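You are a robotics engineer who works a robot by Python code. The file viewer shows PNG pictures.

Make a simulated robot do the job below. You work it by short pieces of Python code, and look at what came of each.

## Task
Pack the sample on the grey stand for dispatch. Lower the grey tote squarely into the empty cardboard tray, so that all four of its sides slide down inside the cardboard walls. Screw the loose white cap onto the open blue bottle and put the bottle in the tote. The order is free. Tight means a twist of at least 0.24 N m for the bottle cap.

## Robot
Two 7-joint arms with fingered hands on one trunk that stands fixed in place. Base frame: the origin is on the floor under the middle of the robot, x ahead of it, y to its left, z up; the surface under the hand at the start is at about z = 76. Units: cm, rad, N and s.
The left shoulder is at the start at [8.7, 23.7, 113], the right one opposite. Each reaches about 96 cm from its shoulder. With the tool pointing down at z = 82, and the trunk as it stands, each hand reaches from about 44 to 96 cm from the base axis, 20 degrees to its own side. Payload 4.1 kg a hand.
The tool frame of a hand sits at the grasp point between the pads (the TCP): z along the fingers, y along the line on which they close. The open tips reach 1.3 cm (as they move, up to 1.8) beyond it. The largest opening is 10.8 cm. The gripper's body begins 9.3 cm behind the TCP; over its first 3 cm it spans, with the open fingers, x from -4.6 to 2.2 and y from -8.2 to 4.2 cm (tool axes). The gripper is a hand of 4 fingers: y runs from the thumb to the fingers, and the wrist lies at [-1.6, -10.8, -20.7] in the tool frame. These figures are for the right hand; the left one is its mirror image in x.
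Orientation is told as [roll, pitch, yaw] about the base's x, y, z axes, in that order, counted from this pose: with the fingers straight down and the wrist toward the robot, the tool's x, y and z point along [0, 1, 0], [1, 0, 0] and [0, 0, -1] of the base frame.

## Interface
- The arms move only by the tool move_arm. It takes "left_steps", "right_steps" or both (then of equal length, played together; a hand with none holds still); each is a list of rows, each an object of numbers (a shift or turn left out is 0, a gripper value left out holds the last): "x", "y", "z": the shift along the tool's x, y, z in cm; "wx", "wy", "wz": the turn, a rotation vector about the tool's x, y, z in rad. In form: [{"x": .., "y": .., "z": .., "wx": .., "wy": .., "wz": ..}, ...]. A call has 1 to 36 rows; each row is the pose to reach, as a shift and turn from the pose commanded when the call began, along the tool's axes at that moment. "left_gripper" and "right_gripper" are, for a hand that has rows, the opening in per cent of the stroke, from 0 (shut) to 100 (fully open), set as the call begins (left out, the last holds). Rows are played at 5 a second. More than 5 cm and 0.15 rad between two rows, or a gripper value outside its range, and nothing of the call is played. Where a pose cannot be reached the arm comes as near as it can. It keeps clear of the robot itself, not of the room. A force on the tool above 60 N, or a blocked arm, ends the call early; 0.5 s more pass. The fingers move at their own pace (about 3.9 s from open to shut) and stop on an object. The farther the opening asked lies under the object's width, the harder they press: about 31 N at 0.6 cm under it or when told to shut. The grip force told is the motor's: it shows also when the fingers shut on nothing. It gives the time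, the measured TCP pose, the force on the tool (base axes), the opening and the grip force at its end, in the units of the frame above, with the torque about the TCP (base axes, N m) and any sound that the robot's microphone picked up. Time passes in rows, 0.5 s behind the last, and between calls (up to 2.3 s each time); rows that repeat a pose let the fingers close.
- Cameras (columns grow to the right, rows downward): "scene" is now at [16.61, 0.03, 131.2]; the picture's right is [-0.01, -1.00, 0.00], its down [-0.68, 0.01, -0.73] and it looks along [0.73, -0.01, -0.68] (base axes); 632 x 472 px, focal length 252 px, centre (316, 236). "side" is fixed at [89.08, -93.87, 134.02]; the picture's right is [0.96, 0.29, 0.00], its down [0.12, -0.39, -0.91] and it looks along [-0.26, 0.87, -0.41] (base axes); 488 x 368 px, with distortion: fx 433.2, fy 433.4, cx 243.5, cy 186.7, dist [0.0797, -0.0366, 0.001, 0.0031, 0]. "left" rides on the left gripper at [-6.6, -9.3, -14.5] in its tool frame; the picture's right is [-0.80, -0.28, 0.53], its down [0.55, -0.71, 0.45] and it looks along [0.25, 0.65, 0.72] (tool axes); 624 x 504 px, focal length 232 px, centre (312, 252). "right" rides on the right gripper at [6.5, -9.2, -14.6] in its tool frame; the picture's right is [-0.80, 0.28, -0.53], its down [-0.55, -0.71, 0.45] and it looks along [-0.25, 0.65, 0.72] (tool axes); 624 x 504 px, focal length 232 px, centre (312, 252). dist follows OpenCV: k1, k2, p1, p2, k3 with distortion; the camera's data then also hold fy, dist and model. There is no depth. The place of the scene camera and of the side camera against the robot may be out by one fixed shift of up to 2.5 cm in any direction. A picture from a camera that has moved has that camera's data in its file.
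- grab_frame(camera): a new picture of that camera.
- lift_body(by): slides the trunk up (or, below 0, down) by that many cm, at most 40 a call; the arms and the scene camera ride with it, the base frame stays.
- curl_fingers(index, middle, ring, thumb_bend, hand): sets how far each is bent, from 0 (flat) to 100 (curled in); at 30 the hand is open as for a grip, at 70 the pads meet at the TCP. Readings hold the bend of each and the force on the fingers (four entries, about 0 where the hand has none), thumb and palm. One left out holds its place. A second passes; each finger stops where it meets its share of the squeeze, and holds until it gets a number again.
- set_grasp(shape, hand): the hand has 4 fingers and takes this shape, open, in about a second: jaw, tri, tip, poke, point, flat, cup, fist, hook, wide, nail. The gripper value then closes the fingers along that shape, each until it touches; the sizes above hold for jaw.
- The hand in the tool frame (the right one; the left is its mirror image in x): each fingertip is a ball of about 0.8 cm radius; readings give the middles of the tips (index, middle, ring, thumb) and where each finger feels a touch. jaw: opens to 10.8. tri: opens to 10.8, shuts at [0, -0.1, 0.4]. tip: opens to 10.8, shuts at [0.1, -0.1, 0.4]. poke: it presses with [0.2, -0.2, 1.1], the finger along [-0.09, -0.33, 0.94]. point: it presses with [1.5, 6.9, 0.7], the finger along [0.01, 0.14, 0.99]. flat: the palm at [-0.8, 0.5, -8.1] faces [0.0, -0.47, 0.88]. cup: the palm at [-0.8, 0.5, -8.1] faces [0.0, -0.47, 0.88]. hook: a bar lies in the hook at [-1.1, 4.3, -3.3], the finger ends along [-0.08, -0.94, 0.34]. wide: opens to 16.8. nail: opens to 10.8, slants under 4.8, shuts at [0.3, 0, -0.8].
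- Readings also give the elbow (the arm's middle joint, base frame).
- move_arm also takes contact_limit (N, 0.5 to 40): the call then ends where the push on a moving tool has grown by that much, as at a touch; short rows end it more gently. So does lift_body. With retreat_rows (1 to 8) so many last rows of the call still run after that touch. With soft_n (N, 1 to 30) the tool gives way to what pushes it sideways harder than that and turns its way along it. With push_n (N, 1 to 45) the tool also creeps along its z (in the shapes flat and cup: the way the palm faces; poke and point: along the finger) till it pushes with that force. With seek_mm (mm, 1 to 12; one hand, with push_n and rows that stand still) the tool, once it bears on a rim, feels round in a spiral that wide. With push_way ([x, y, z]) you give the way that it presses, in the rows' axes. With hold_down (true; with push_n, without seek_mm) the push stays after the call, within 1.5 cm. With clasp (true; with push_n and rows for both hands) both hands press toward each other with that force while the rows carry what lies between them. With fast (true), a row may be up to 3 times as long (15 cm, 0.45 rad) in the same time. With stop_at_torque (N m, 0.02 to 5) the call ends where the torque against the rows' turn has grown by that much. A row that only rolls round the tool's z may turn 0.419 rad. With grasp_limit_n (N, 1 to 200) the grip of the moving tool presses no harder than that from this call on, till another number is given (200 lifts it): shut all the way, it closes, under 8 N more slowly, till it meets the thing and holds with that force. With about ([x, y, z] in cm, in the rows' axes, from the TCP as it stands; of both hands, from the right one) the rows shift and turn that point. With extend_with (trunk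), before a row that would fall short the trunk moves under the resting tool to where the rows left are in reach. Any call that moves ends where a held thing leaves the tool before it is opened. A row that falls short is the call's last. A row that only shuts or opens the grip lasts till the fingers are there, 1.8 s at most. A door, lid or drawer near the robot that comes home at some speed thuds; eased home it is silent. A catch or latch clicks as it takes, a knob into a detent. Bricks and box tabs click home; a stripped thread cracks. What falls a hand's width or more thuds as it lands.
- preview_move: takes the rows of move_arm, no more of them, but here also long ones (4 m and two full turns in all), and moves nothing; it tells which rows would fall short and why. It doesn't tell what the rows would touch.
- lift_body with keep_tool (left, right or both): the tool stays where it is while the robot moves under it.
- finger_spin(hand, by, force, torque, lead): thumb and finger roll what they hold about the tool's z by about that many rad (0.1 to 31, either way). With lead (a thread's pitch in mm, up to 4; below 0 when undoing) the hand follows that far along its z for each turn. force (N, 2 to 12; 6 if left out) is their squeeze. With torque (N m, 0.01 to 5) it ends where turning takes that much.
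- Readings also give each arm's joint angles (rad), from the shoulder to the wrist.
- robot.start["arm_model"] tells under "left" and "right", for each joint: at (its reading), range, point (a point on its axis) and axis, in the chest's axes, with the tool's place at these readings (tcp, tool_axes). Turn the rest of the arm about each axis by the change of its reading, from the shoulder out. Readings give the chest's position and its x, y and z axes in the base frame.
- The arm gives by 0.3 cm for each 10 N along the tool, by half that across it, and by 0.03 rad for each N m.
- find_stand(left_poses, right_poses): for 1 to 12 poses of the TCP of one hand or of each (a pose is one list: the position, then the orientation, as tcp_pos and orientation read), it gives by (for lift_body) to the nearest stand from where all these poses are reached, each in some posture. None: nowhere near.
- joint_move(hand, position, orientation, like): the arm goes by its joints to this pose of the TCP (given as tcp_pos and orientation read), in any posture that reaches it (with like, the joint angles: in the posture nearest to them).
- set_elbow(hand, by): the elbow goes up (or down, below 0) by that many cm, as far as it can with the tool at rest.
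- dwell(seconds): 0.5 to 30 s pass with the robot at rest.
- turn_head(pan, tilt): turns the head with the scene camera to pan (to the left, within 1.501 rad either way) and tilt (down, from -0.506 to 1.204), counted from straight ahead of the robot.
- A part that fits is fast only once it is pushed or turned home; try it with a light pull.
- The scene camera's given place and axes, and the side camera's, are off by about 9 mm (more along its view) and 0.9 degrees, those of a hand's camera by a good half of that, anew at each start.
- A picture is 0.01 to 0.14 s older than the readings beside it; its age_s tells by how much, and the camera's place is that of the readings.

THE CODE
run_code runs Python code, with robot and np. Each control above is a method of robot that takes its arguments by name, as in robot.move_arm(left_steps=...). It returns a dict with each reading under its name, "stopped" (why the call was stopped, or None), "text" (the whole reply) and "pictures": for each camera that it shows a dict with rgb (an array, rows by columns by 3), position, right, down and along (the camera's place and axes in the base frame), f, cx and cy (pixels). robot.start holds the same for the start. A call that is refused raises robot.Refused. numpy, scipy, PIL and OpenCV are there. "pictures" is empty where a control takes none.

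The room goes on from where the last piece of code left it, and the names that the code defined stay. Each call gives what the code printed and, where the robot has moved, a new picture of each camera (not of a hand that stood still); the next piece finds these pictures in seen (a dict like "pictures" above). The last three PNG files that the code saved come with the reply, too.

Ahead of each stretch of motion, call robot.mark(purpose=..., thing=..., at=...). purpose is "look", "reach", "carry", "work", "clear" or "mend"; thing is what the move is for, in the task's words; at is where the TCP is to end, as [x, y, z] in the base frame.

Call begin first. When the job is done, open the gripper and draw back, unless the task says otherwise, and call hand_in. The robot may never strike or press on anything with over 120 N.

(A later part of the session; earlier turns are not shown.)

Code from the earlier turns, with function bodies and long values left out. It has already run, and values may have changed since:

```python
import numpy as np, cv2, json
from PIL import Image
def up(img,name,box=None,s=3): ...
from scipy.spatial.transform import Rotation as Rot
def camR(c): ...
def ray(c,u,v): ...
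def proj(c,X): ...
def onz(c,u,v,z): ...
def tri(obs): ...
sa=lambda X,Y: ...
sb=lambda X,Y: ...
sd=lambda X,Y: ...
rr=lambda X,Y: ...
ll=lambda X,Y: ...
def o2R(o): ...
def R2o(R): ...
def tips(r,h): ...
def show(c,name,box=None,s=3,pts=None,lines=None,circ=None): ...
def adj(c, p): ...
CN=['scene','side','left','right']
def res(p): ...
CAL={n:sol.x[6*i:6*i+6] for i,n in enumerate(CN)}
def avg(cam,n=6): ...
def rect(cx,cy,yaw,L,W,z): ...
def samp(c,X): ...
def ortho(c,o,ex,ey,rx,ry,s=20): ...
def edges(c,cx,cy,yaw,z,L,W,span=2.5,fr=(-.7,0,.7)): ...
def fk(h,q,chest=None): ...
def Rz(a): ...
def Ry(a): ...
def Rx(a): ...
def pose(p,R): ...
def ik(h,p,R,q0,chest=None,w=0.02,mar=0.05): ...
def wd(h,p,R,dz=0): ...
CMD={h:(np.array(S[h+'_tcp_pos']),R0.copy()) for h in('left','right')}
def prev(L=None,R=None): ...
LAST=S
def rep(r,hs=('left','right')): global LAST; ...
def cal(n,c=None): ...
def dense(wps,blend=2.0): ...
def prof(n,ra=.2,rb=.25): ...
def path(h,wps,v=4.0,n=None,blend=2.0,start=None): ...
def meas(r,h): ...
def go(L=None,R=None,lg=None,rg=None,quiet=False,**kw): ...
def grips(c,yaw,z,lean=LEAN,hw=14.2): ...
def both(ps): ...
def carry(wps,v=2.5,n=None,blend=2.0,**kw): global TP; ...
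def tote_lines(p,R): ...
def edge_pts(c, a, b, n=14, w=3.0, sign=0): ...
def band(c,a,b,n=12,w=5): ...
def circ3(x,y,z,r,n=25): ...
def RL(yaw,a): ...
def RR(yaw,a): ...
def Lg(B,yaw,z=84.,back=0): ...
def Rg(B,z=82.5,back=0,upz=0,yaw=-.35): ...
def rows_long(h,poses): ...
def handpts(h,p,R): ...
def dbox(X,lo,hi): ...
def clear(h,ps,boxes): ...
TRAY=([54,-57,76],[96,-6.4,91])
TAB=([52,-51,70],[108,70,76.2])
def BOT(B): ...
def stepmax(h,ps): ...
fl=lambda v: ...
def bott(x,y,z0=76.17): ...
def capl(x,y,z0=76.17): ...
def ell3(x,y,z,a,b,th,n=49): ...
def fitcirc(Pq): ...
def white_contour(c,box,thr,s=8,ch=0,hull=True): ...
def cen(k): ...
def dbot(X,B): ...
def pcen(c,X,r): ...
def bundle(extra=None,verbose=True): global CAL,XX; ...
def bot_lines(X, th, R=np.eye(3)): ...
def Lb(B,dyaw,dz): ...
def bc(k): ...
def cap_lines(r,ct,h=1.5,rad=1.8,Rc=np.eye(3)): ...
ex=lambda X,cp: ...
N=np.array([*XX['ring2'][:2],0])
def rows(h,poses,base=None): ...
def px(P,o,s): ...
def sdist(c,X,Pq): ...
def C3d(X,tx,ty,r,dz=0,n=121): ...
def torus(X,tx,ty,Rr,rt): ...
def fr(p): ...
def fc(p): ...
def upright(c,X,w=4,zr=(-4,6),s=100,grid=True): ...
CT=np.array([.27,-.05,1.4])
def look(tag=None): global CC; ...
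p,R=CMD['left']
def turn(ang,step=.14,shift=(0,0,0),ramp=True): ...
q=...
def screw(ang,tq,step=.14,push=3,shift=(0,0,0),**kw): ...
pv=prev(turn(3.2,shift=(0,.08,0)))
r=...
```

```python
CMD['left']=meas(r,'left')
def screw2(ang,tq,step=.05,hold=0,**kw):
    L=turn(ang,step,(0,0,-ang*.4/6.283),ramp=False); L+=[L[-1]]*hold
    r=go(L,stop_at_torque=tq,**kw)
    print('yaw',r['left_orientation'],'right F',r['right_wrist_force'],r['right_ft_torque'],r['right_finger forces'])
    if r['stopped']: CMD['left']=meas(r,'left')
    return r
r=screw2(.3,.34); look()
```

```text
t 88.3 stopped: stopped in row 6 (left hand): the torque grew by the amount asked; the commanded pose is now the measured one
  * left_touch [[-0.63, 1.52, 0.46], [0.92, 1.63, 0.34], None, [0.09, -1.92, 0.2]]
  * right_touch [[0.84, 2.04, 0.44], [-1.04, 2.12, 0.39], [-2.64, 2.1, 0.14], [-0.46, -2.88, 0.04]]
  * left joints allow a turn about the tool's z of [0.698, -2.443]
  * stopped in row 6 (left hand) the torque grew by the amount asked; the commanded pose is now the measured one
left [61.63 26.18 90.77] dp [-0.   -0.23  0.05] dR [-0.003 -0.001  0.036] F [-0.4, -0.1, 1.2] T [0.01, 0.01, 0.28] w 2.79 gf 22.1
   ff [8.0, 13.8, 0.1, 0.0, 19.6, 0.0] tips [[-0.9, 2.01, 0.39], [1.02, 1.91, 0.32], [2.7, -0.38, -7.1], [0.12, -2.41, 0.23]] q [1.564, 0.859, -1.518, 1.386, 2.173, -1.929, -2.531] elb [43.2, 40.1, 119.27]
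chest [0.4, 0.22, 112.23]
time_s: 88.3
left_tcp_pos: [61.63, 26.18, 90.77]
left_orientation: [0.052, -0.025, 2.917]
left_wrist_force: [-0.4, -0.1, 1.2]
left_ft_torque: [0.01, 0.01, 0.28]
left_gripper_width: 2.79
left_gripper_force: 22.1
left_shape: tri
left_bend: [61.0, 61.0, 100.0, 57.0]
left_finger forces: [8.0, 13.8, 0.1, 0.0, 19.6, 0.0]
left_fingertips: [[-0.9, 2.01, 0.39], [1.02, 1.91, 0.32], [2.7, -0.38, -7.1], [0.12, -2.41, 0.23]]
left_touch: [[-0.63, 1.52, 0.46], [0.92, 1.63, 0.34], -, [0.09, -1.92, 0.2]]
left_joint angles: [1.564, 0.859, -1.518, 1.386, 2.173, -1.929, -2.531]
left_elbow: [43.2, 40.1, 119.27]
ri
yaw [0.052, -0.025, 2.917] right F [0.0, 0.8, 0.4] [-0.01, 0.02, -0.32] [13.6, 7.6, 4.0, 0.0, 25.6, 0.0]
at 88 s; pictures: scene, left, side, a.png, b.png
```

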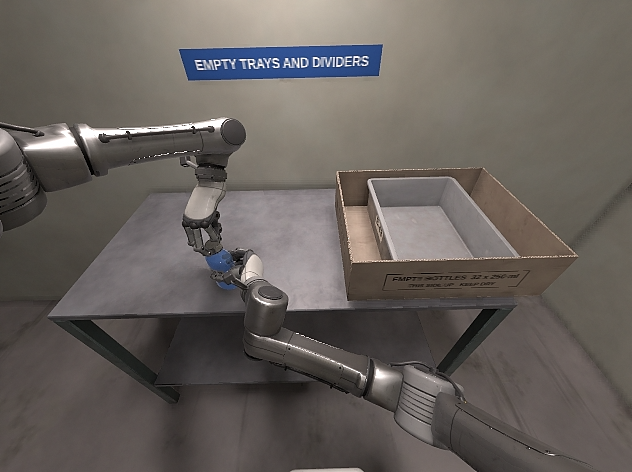

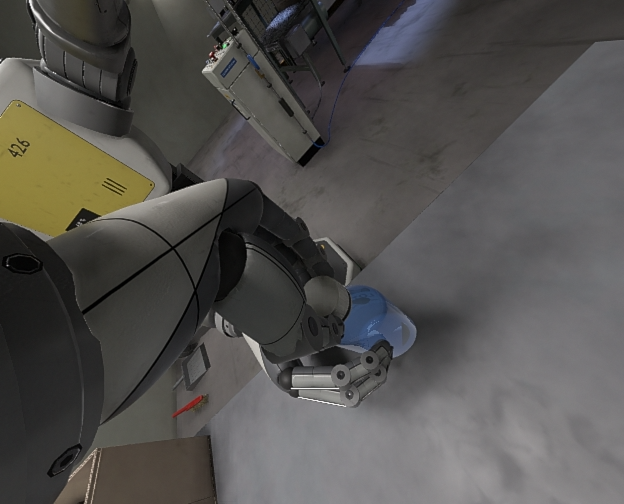

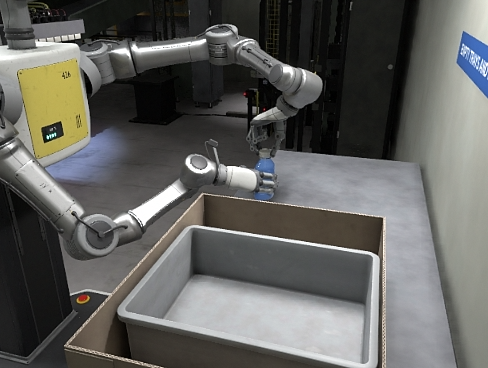

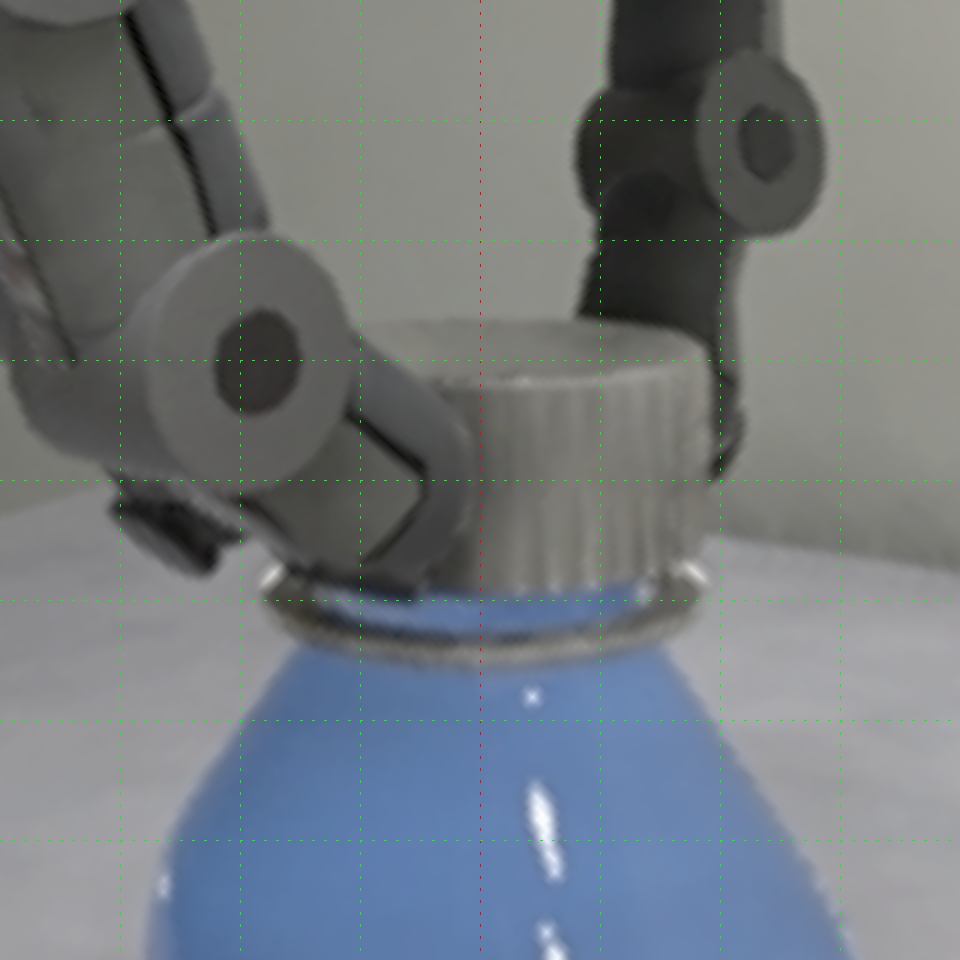

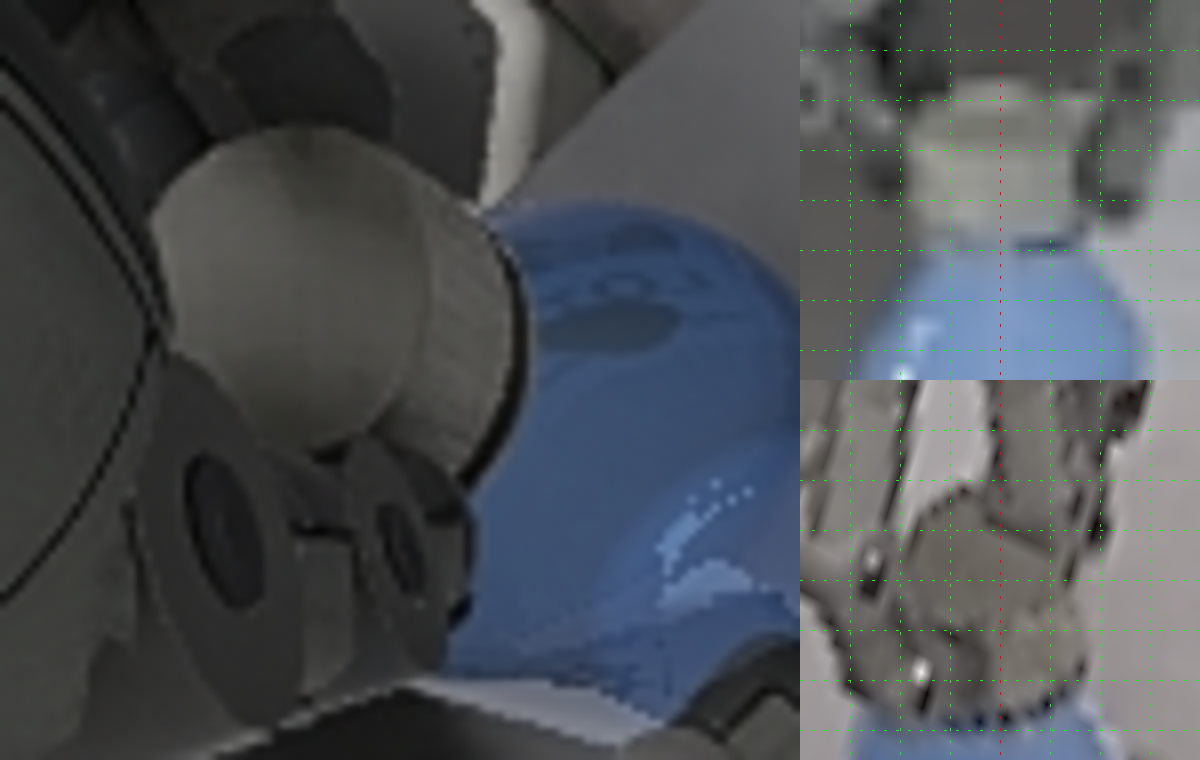

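```python
p,R=CMD['left']; YN=2.917-2*np.pi
def Lc(X,yaw): Rr=Rz(yaw-YN)@R; return (np.array(X,float),Rr)
DEST=np.array([66.5,-26.5,0])
LW=[Lc(p+[0,0,10],YN+.05),Lc([p[0]+.5,p[1]-9,109.5],YN+.6),Lc(DEST+[0,0,109.5],-.85),Lc(DEST+[0,0,92.6],-.7)]
L=path('left',LW,n=36,blend=2.2)
pr,Rr0=CMD['right']
RW=[(pr+Rz(-.33)@[0,-8,1],Rr0),(np.array([52.,12.,84.]),Rz(.1)@Rr0)]
Rr_=path('right',RW,n=12,blend=2); Rr_=Rr_+[Rr_[-1]]*(36-12)
print(stepmax('left',L),clear('right',Rr_[:13],[TRAY,TAB]))
print([round(float(dbox(q_-[0,0,14.7],[54,-7,76],[96,-6.4,91])-3.6),1) for q_,_ in L])
pv=prev(L,Rr_); print(pv['text'])
print(prev(L[::2]+[Lc(DEST+[0,0,91],-.7),Lc(DEST+[-2,2,104],-.7)],Rr_[::2]+Rr_[-2:])['text'])
```

```text
(np.float64(2.98), 0.113) [2.9, 3.0, 3.3, 3.5, 3.7, 3.8, 3.9, 4.0, 4.1, 4.2, 4.3, 4.3, 4.3]
[29.0, 29.0, 29.0, 29.0, 28.8, 28.0, 26.3, 24.5, 22.6, 20.9, 18.7, 16.3, 13.8, 11.3, 8.8, 6.4, 4.0, 2.0, 0.5, 0.2, 1.3, 3.2, 5.5, 7.9, 10.3, 12.8, 15.0, 15.8, 15.9, 15.9, 15.9, 15.9, 15.9, 15.9, 15.9, 15.9]
left hand would fall short: row 27 (row 27: the arm would meet the robot's body; short by 1.0 cm and 0.052 rad; another posture of the arm reaches the last pose; with extend_with the robot looks for a place from which the rows are in reach)
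left fingertips at the last pose, as now bent (base frame): [[67.3, -28.4, 92.2], [68.5, -27.0, 92.4], [67.3, -24.3, 99.8], [64.6, -24.8, 92.3]]
right fingertips at the last pose, as now bent (base frame): [[54.3, 12.3, 84.7], [54.3, 11.5, 83.0], [54.1, 10.6, 81.5], [48.5, 13.2, 83.7]]
left hand would fall short: row 15 (row 15: the arm would meet the robot's body; short by 4.2 cm and 0.087 rad; another posture of the arm reaches the last pose; with extend_with the robot looks for a place from which the rows are in reach)
left fingertips at the last pose, as now bent (base frame): [[65.2, -26.4, 103.5], [66.5, -25.0, 103.7], [65.3, -22.3, 111.2], [62.5, -22.8, 103.7]]
right fingertips at the last pose, as now bent (base frame): [[54.3, 12.3, 84.7], [54.3, 11.5, 83.0], [54.1, 10.6, 81.5], [48.5, 13.2, 83.7]]
at 88 s; pictures: scene, side
```

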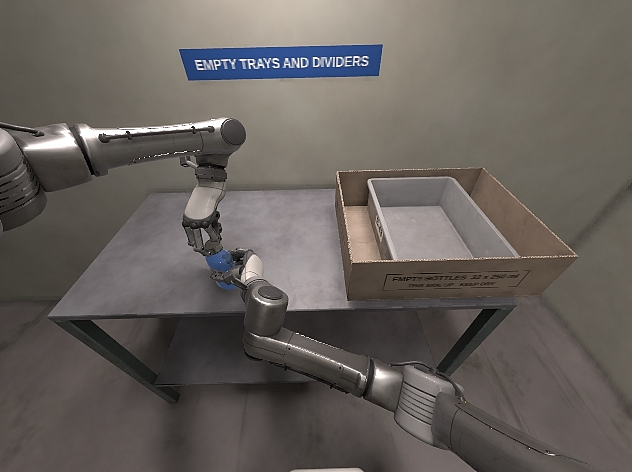

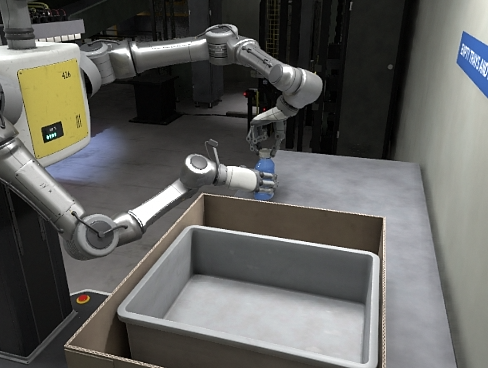

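```python
DEST=np.array([65.5,-26.,0])
LW=[Lc(p+[0,0,10],YN+.05),Lc([p[0]+.3,p[1]-9,109],YN+.7),Lc([63,-12,109],-.9),Lc(DEST+[-.5,.5,106],-.7),Lc(DEST+[0,0,92.6],-.7)]
L=path('left',LW,n=33,blend=1.6); Rr_=Rr_[:33]
print(stepmax('left',L))
for q_,_ in L[15:]: print(np.round(q_-[0,0,14.6],1),end=' ')
pv=prev(L+[Lc(DEST+[0,0,91],-.7),Lc(DEST+[-2,3,103],-.7)],Rr_+Rr_[-2:]); print(pv['text'])
```

```text
(np.float64(4.04), 0.134)
[62.4  3.2 94.4] [62.5  1.  94.4] [62.6 -1.2 94.4] [62.7 -3.4 94.4] [62.8 -5.6 94.4] [62.8 -7.8 94.4] [ 62.9 -10.1  94.4] [ 63.1 -12.7  94.2] [ 63.7 -16.4  93.4] [ 64.2 -20.3  92.6] [ 64.8 -24.   91.6] [ 65.1 -25.5  89.1] [ 65.2 -25.7  86.1] [ 65.3 -25.8  83.5] [ 65.4 -25.9  81.4] [ 65.4 -25.9  79.8] [ 65.5 -26.   78.6] [ 65.5 -26.   78. ] left hand would fall short: row 25 (row 25: the arm would meet the robot's body; short by 1.0 cm and 0.017 rad; another posture of the arm reaches the last pose; with extend_with the robot looks for a place from which the rows are in reach)
left fingertips at the last pose, as now bent (base frame): [[64.3, -24.9, 102.5], [65.5, -23.5, 102.7], [64.3, -20.8, 110.2], [61.5, -21.3, 102.7]]
right fingertips at the last pose, as now bent (base frame): [[54.3, 12.3, 84.7], [54.3, 11.5, 83.0], [54.1, 10.6, 81.5], [48.5, 13.2, 83.7]]
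at 88 s; pictures: scene, side
```

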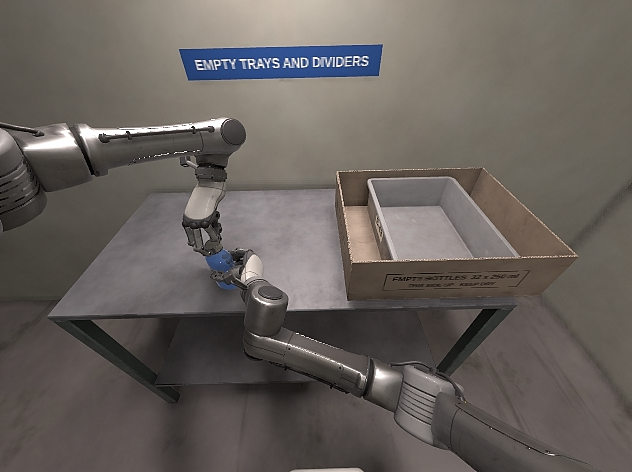

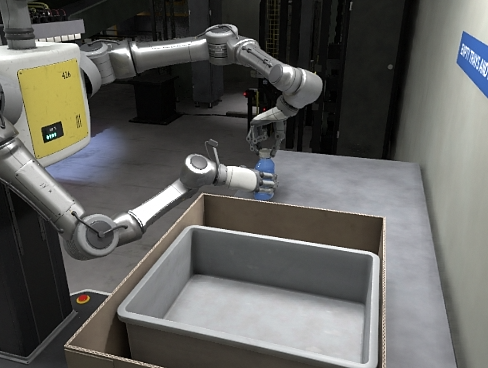

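```python
def mk(D,ye,ym):
    LW=[Lc(p+[0,0,10],YN+.05),Lc([p[0]+.3,p[1]-9,108.6],YN+.7),Lc([D[0]-1.5,-12,108.6],ym),Lc(D+[-.3,.5,105.8],ye),Lc(D+[0,0,92.6],ye)]
    return path('left',LW,n=33,blend=1.6)
for D in (np.array([65.5,-25.5,0]),np.array([68,-25.5,0])):
    for ye,ym in((-.7,-.9),(-1.0,-1.3),(-1.25,-1.5),(-1.5,-1.8)):
        L=mk(D,ye,ym)
        print(D,ye,round(max(wd('left',*g) for g in L),1),prev(L+[Lc(D+[0,0,91],ye),Lc(D+[-2,3,103],ye)],Rr_+Rr_[-2:])['text'].split('\n')[0][:150])
```

```text
[ 65.5 -25.5   0. ] -0.7 65.6 left hand would fall short: row 25 (row 25: the arm would meet the robot's body; short by 0.5 cm and 0.0 rad; another posture of the arm reaches the l
[ 65.5 -25.5   0. ] -1.0 65.6 every row is in reach
[ 65.5 -25.5   0. ] -1.25 66.5 every row is in reach
[ 65.5 -25.5   0. ] -1.5 68.5 every row is in reach
[ 68.  -25.5   0. ] -0.7 66.2 left hand would fall short: row 26 (row 26: the arm would meet the robot's body; short by 3.6 cm and 0.052 rad; another posture of the arm reaches the
[ 68.  -25.5   0. ] -1.0 66.9 every row is in reach
[ 68.  -25.5   0. ] -1.25 68.5 every row is in reach
[ 68.  -25.5   0. ] -1.5 70.6 every row is in reach
at 88 s; pictures: scene, side
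```

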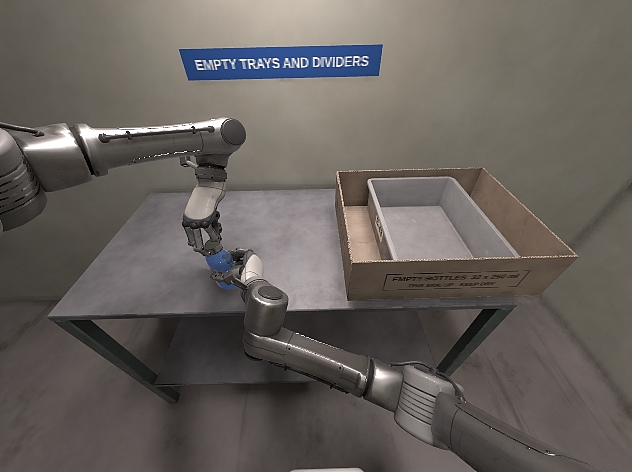

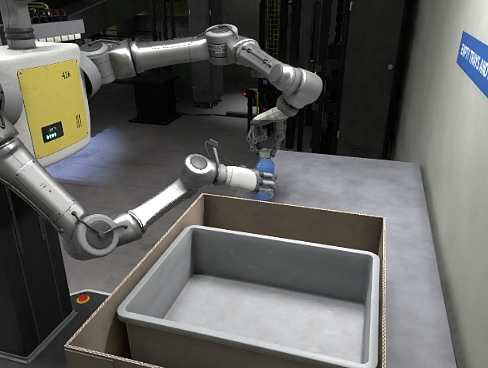

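```python
DEST=np.array([66.5,-26.,0]); YE=-1.2
robot.mark(purpose='clear',thing='blue bottle',at=fl(RW[-1][0]))
r=go(None,[CMD['right']],rg=80)
if r['right_gripper_width']>7:
    robot.mark(purpose='carry',thing='blue bottle',at=fl(DEST+[0,0,91.6]))
    L=path('left',[Lc(p+[0,0,9],YN+.1)],n=10); Rr_=path('right',RW,n=10,blend=2)
    r=go(L,Rr_)
    CC={n:adj(avg(n,3),CAL[n]) for n in CN}
    pm,Rm=meas(r,'left'); X=pm+Rm@CT
    Image.fromarray(upright(CC['right'],X,6,(-15,4),60)[0]).save('a.png')
```

```text
t 90.4 stopped: None
  * left_mean force [-0.35, 0.08, 1.31]
  * left_touch [[-0.58, 1.48, 0.4], [0.81, 1.61, 0.29], None, [0.28, -2.04, 0.31]]
  * right_mean force [0.27, 0.4, 0.31]
  * right joints allow a turn about the tool's z of [0.524, -0.698]
right [61.97 26.15 82.5 ] dp [ 0.01 -0.06 -0.  ] dR [-0.003  0.005 -0.016] F [-0.9, 0.0, 0.3] T [0.05, 0.0, -0.02] w 8.81 gf 0.0
   ff [0.0, 0.0, 0.1, 0.0, 0.0, 0.0] tips [[0.94, 5.14, 0.51], [-0.95, 5.19, 0.54], [-2.8, 5.16, -0.02], [-0.61, -5.07, 0.3]] q [0.607, -0.028, -1.049, 1.454, -0.489, -0.829, 2.398] elb [29.75, -17.64, 81.28]
chest [0.41, 0.21, 112.23]
t 93.7 stopped: None
  * left_touch [[-0.65, 1.52, 0.35], [0.78, 1.6, 0.31], None, [0.28, -1.96, 0.35]]
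  * left joints allow a turn about the tool's z of [0.698, -2.618]
  * right joints allow a turn about the tool's z of [1.745, -5.76]
left [61.51 26.08 99.74] dp [-0.12 -0.1  -0.03] dR [-0.002  0.002 -0.004] F [-1.0, -0.7, -0.6] T [0.03, 0.0, 0.03] w 2.94 gf 15.4
   ff [6.7, 9.3, 0.1, 0.0, 13.2, 0.0] tips [[-0.93, 1.96, 0.4], [0.86, 2.13, 0.38], [2.7, -0.38, -7.1], [0.22, -2.55, 0.21]] q [1.712, 0.904, -1.541, 1.34, 2.33, -2.005, -2.452] elb [42.21, 40.31, 125.03]
right [51.91 12.22 84.04] dp [-0.09  0.22  0.04] dR [ 0.001  0.006 -0.018] F [-1.1, -0.6, 0.2] T [-0.01, -0.02, 0.02] w 8.82 gf 0.2
   ff [0.0, 0.1, 0.0, 0.1, 0.1, 0.1] tips [[0.94, 5.14, 0.51], [-0.95, 5.19, 0.54], [-2.8, 5.16, -0.02], [-0.61, -5.07, 0.3]] q [0.393, 0.358, -1.098, 2.054, -0.384, -0.901, 2.26] elb [23.94, -33.23, 78.94]
chest [0.47, 0.03, 112.15]
at 94 s; pictures: scene, right, left, side, a.png
```

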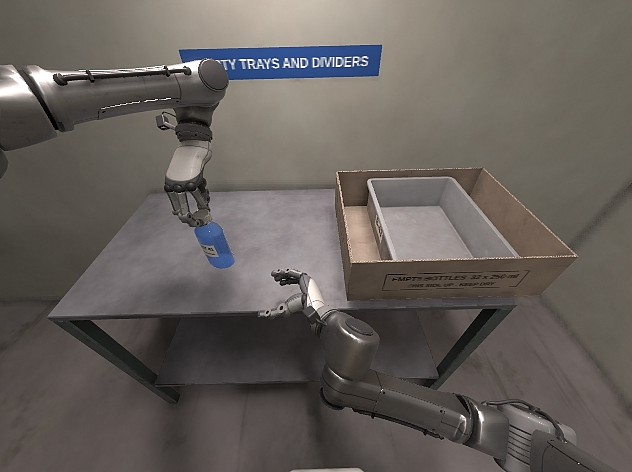

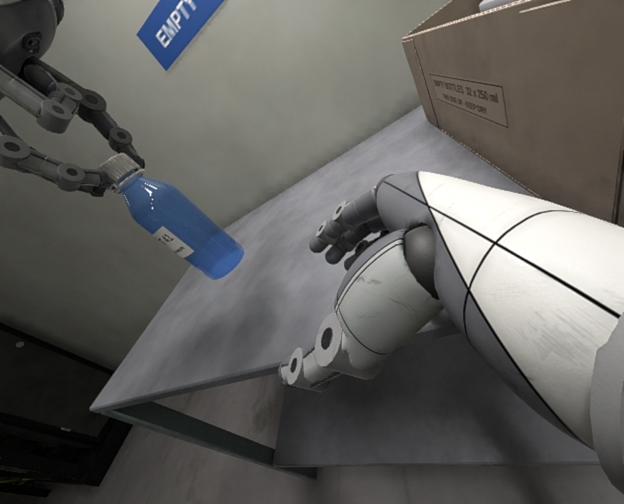

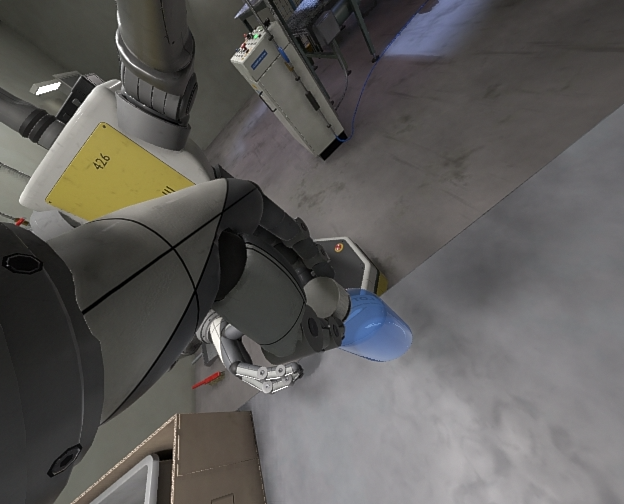

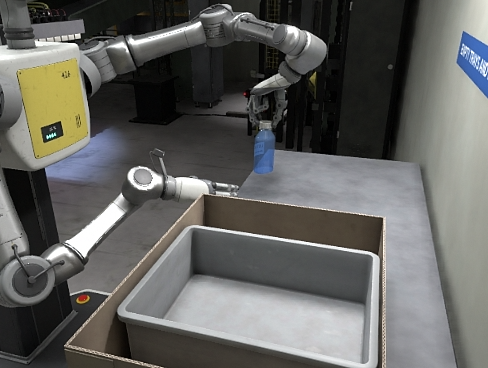

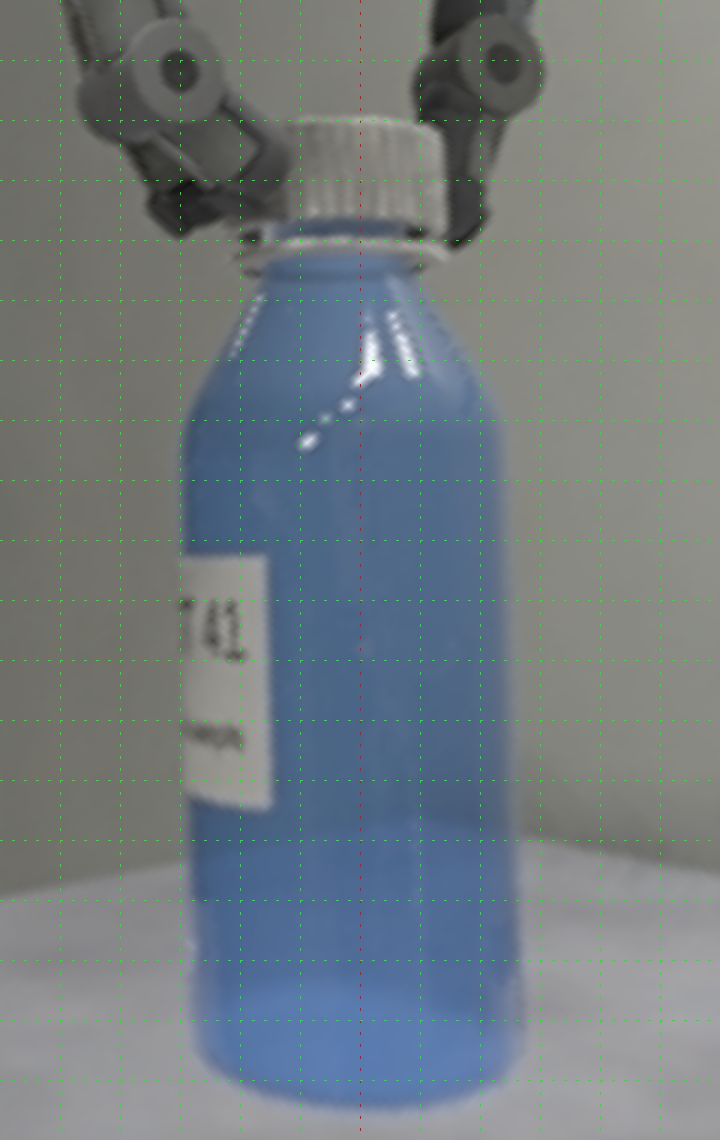

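```python
LW=[Lc([p[0]+.3,p[1]-9,108.9],YN+.7),Lc([DEST[0]-1.5,-12,108.9],-1.45),Lc(DEST+[-.3,.5,106],YE),Lc(DEST+[0,0,93.0],YE)]
L=path('left',LW,n=28,blend=1.6); print(stepmax('left',L))
pv=prev(L); print(pv['text'])
if 'every row' in pv['text']:
    r=go(L)
    CC={n:adj(avg(n,3),CAL[n]) for n in CN}
    pm,Rm=meas(r,'left'); X=pm+Rm@CT
    a,e1=upright(CC['side'],X,6,(-17,4),50);b,e2=upright(CC['scene'],X,6,(-17,4),50);print(e1,e2)
    Image.fromarray(np.hstack([a,b])).save('a.png')
```

```text
(np.float64(3.52), 0.117)
every row is in reach
left fingertips at the last pose, as now bent (base frame): [[66.2, -28.0, 92.5], [67.9, -27.6, 92.6], [68.3, -24.6, 100.2], [65.6, -23.5, 92.7]]
t 99.8 stopped: None
  * left_touch [[-0.53, 1.47, 0.39], [0.82, 1.59, 0.33], None, [0.32, -2.0, 0.36]]
  * left joints allow a turn about the tool's z of [0.698, 0.0]
left [ 66.29 -25.99  92.97] dp [-0.21  0.01 -0.03] dR [ 0.004 -0.005 -0.003] F [-0.2, -0.1, 0.3] T [0.01, -0.03, 0.02] w 2.89 gf 15.2
   ff [6.3, 9.2, 0.0, 0.1, 13.0, 0.0] tips [[-1.01, 1.9, 0.43], [0.86, 2.13, 0.38], [2.7, -0.38, -7.1], [0.24, -2.42, 0.25]] q [2.032, 0.131, -1.941, 1.22, 2.169, -0.398, 0.054] elb [42.84, 9.65, 127.31]
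chest [0.59, -0.15, 112.18]
[0.94411756 0.32960892 0.        ] [-0.48529793 -0.87434885  0.        ]
at 100 s; pictures: scene, left, side, a.png
```

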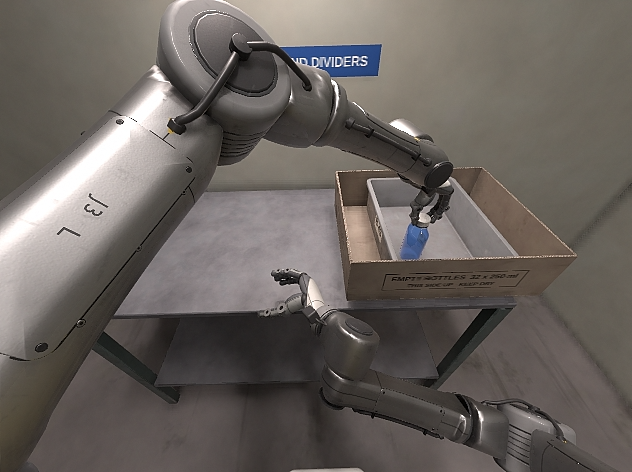

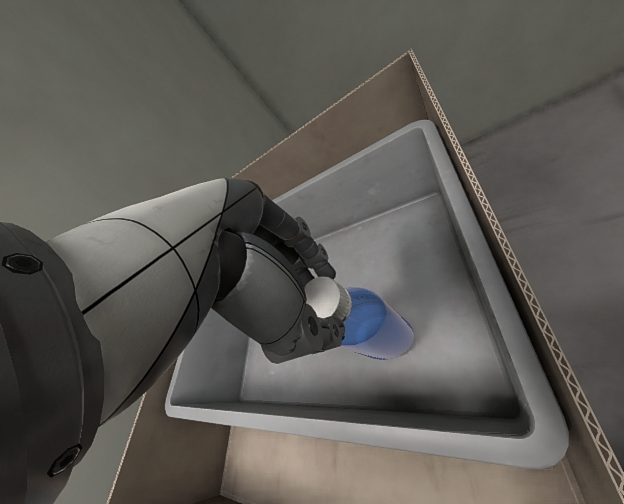

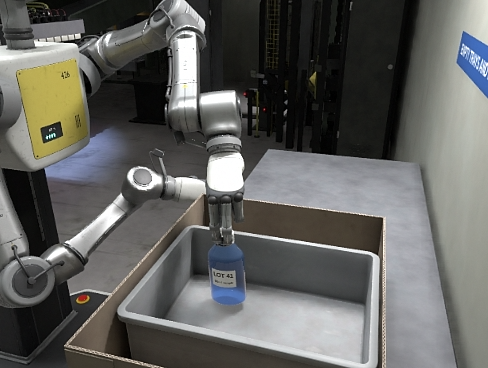

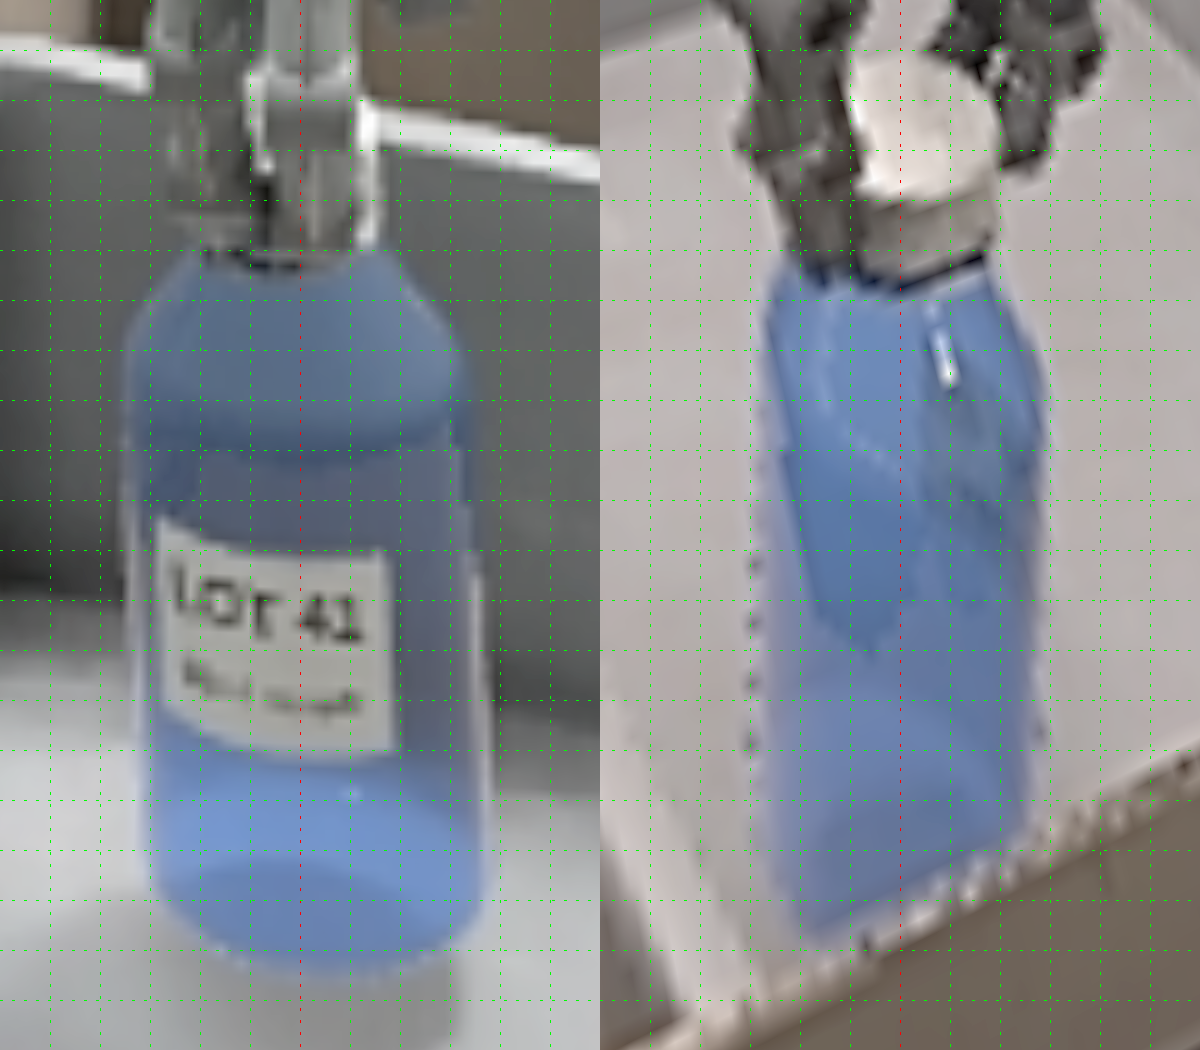

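```python
p1,R1=CMD['left']; w=np.array([-.013,.036,0])
zs=np.r_[.3,.6,.85,np.arange(1.0,1.9,.12)]
L=[(p1-[0,0,z],Rot.from_rotvec(w*min(1,z/.85)).as_matrix()@R1) for z in zs]
pv=prev(L); print(pv['text'])
if 'every row' in pv['text']:
    r=go(L,contact_limit=2.5)
    CC={n:adj(avg(n,3),CAL[n]) for n in CN}
    pm,Rm=meas(r,'left'); X=pm+Rm@CT
    a,e1=upright(CC['side'],X,6,(-17,4),50);b,e2=upright(CC['scene'],X,6,(-17,4),50)
    Image.fromarray(np.hstack([a,b])).save('a.png')
```

```text
every row is in reach
left fingertips at the last pose, as now bent (base frame): [[66.1, -28.1, 90.7], [67.9, -27.6, 90.8], [68.5, -24.5, 98.2], [65.6, -23.5, 90.7]]
t 102.1 stopped: stopped in row 9 (left hand): the force on the tool changed by as much as was asked; the commanded pose now lies on the row's line, as far along as the tool got
  * left_touch [[-0.59, 1.55, 0.4], [0.83, 1.64, 0.45], None, [0.27, -1.88, 0.27]]
  * left joints allow a turn about the tool's z of [0.524, -0.175]
  * stopped in row 9 (left hand) the force on the tool changed by as much as was asked; the commanded pose now lies on the row's line, as far along as the tool got
left [ 66.33 -26.2   91.64] dp [-0.17 -0.2   0.48] dR [ 0.001 -0.001 -0.005] F [-0.1, 0.3, 1.8] T [0.01, 0.01, -0.01] w 2.87 gf 18.5
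   ff [7.6, 11.2, 0.0, 0.0, 16.6, 0.1] tips [[-1.01, 1.9, 0.43], [0.86, 2.13, 0.38], [2.7, -0.38, -7.1], [0.24, -2.42, 0.25]] q [1.977, 0.133, -1.901, 1.192, 2.166, -0.424, 0.024] elb [43.73, 10.12, 125.49]
chest [0.58, -0.14, 112.18]
time_s: 102.1
left_tcp_pos: [66.33, -26.2, 91.64]
left_orientation: [0.015, -0.023, -1.204]
left_wrist_force: [-0.1, 0.3, 1.8]
left_ft_torque: [0.01, 0.01, -0.01]
left_gripper_width: 2.87
left_gripper_force: 18.5
left_shape: tri
left_bend: [62.0, 61.0, 100.0, 57.0]
left_finger forces: [7.6, 11.2, 0.0, 0.0, 16.6, 0.1]
left_fingertips: [[-1.01, 1.9, 0.43], [0.86, 2.13, 0.38], [2.7, -0.38, -7.1], [0.24, -2.42, 0.25]]
left_touch: [[-0.59, 1.55, 0.4], [0.83, 1.64, 0.45], -, [0.27, -1.88, 0.27]]
left_joint angles: [1.977, 0.133, -1.901, 1.192, 2.166, -0.424, 0.024]
left_elbow: [43.73, 10.12, 125.49]
at 102 s; pictures: scene, left, side, a.png
```

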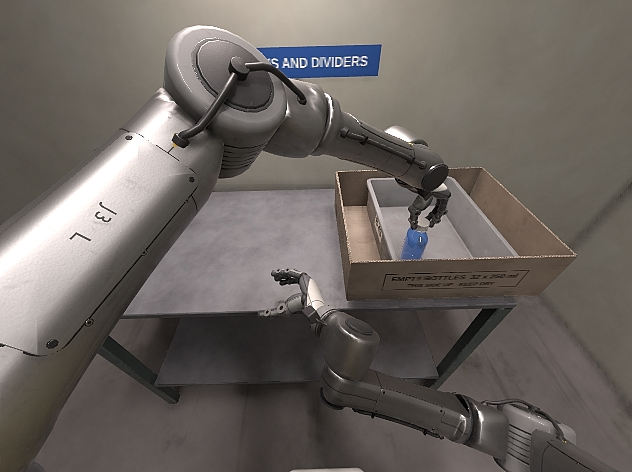

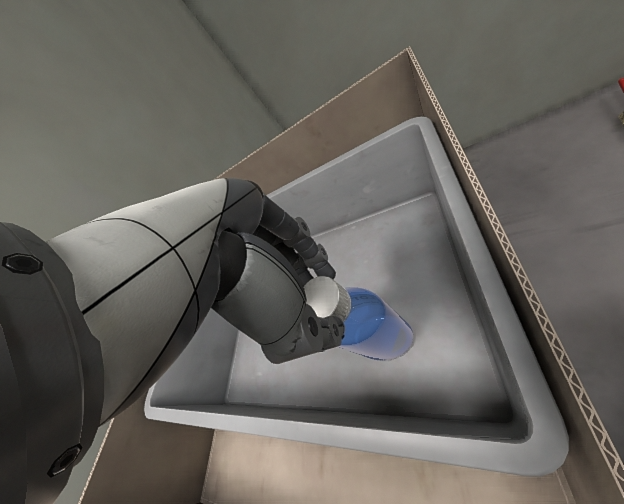

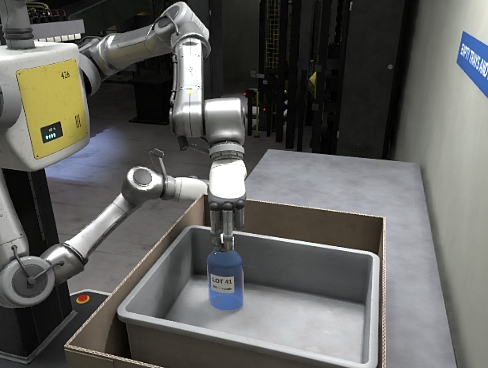

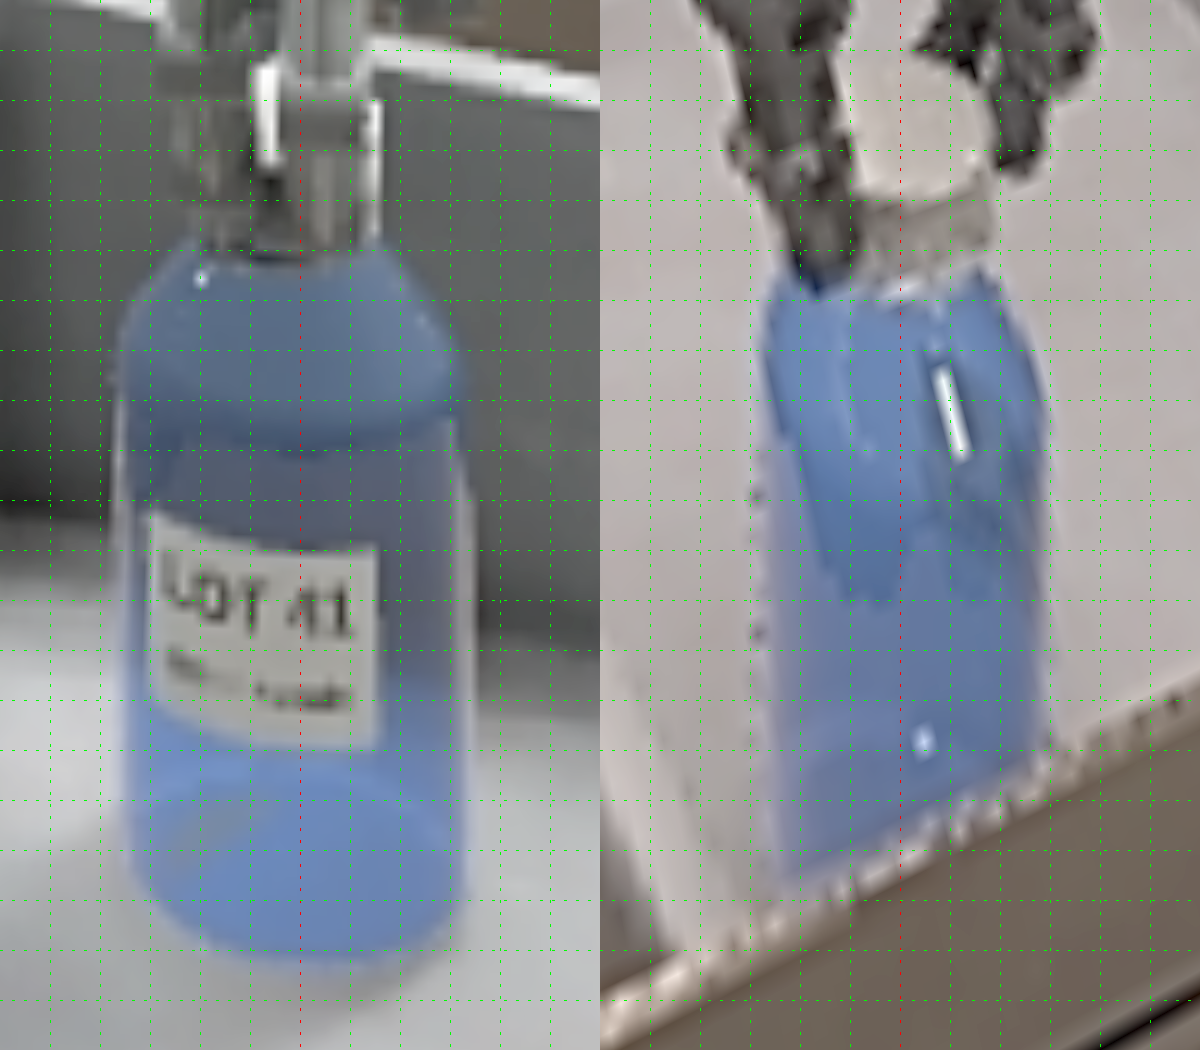

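```python
p1,R1=CMD['left']; CMD['left']=(np.array([p1[0],p1[1],91.58]),R1); p1=CMD['left'][0]
END=np.array([59.,14.,107.])
L=path('left',[(p1+[0,0,8],R1),(END,Rz(.2)@R1)],v=3.8,blend=1.8)
pv=prev(L); print(pv['text'])
if 'every row' in pv['text']:
    robot.mark(purpose='clear',thing='blue bottle',at=fl(END))
    r=go([CMD['left']],lg=60)
    if r['left_gripper_width']>5.5:
        r=go(L,lg=100)
    CC={n:adj(avg(n,3),CAL[n]) for n in CN}
    Ls=[rect(74.88,-31.6,0,41.4,50.25,90.95),rect(74.85,-31.9,0,40,30,88.4)]
    show(CC['side'],'a.png',(50,160,410,368),4.2,lines=Ls); show(CC['scene'],'b.png',(320,150,590,310),5.5,lines=Ls)
    Image.fromarray(upright(CC['side'],[66.6,-26.1,90],5,(-16,4),60,grid=False)[0]).save('c.png')
```

```text
every row is in reach
left fingertips at the last pose, as now bent (base frame): [[59.0, 11.9, 106.7], [60.7, 12.8, 106.8], [60.7, 15.9, 114.2], [57.6, 16.3, 106.7]]
t 104.6 stopped: None
  * left_mean force [0.09, 0.0, 0.3]
  * right_mean force [-0.08, -0.04, 0.1]
  * left joints allow a turn about the tool's z of [0.524, -0.175]
left [ 66.22 -25.96  91.6 ] dp [-0.28  0.04  0.02] dR [ 0.001 -0.001 -0.005] F [0.2, 0.5, 0.1] T [0.0, -0.04, 0.03] w 6.42 gf 0.1
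   ff [0.0, 0.0, 0.1, 0.0, 0.1, 0.0] tips [[-0.94, 4.01, 0.41], [0.97, 4.04, 0.38], [2.64, -0.74, -6.04], [0.48, -4.14, 0.29]] q [1.977, 0.138, -1.901, 1.199, 2.166, -0.424, 0.024] elb [43.67, 10.06, 125.73]
chest [0.59, -0.13, 112.18]
t 109.0 stopped: None
  * left joints allow a turn about the tool's z of [3.142, -0.175]
left [ 58.76  14.02 107.06] dp [-0.24  0.02  0.06] dR [-0.    -0.003  0.   ] F [-0.5, 0.0, -0.1] T [0.01, 0.02, -0.03] w 10.32 gf 0.1
   ff [0.1, 0.0, 0.0, 0.0, 0.0, 0.1] tips [[-0.89, 6.03, 0.48], [0.82, 6.17, 0.31], [2.64, -0.74, -6.04], [0.74, -6.1, 0.15]] q [2.363, 1.173, -2.196, 2.096, 2.189, -0.442, -0.047] elb [28.35, 44.11, 140.85]
chest [0.33, 0.06, 112.11]
at 109 s; pictures: scene, left, side, a.png, b.png, c.png
```

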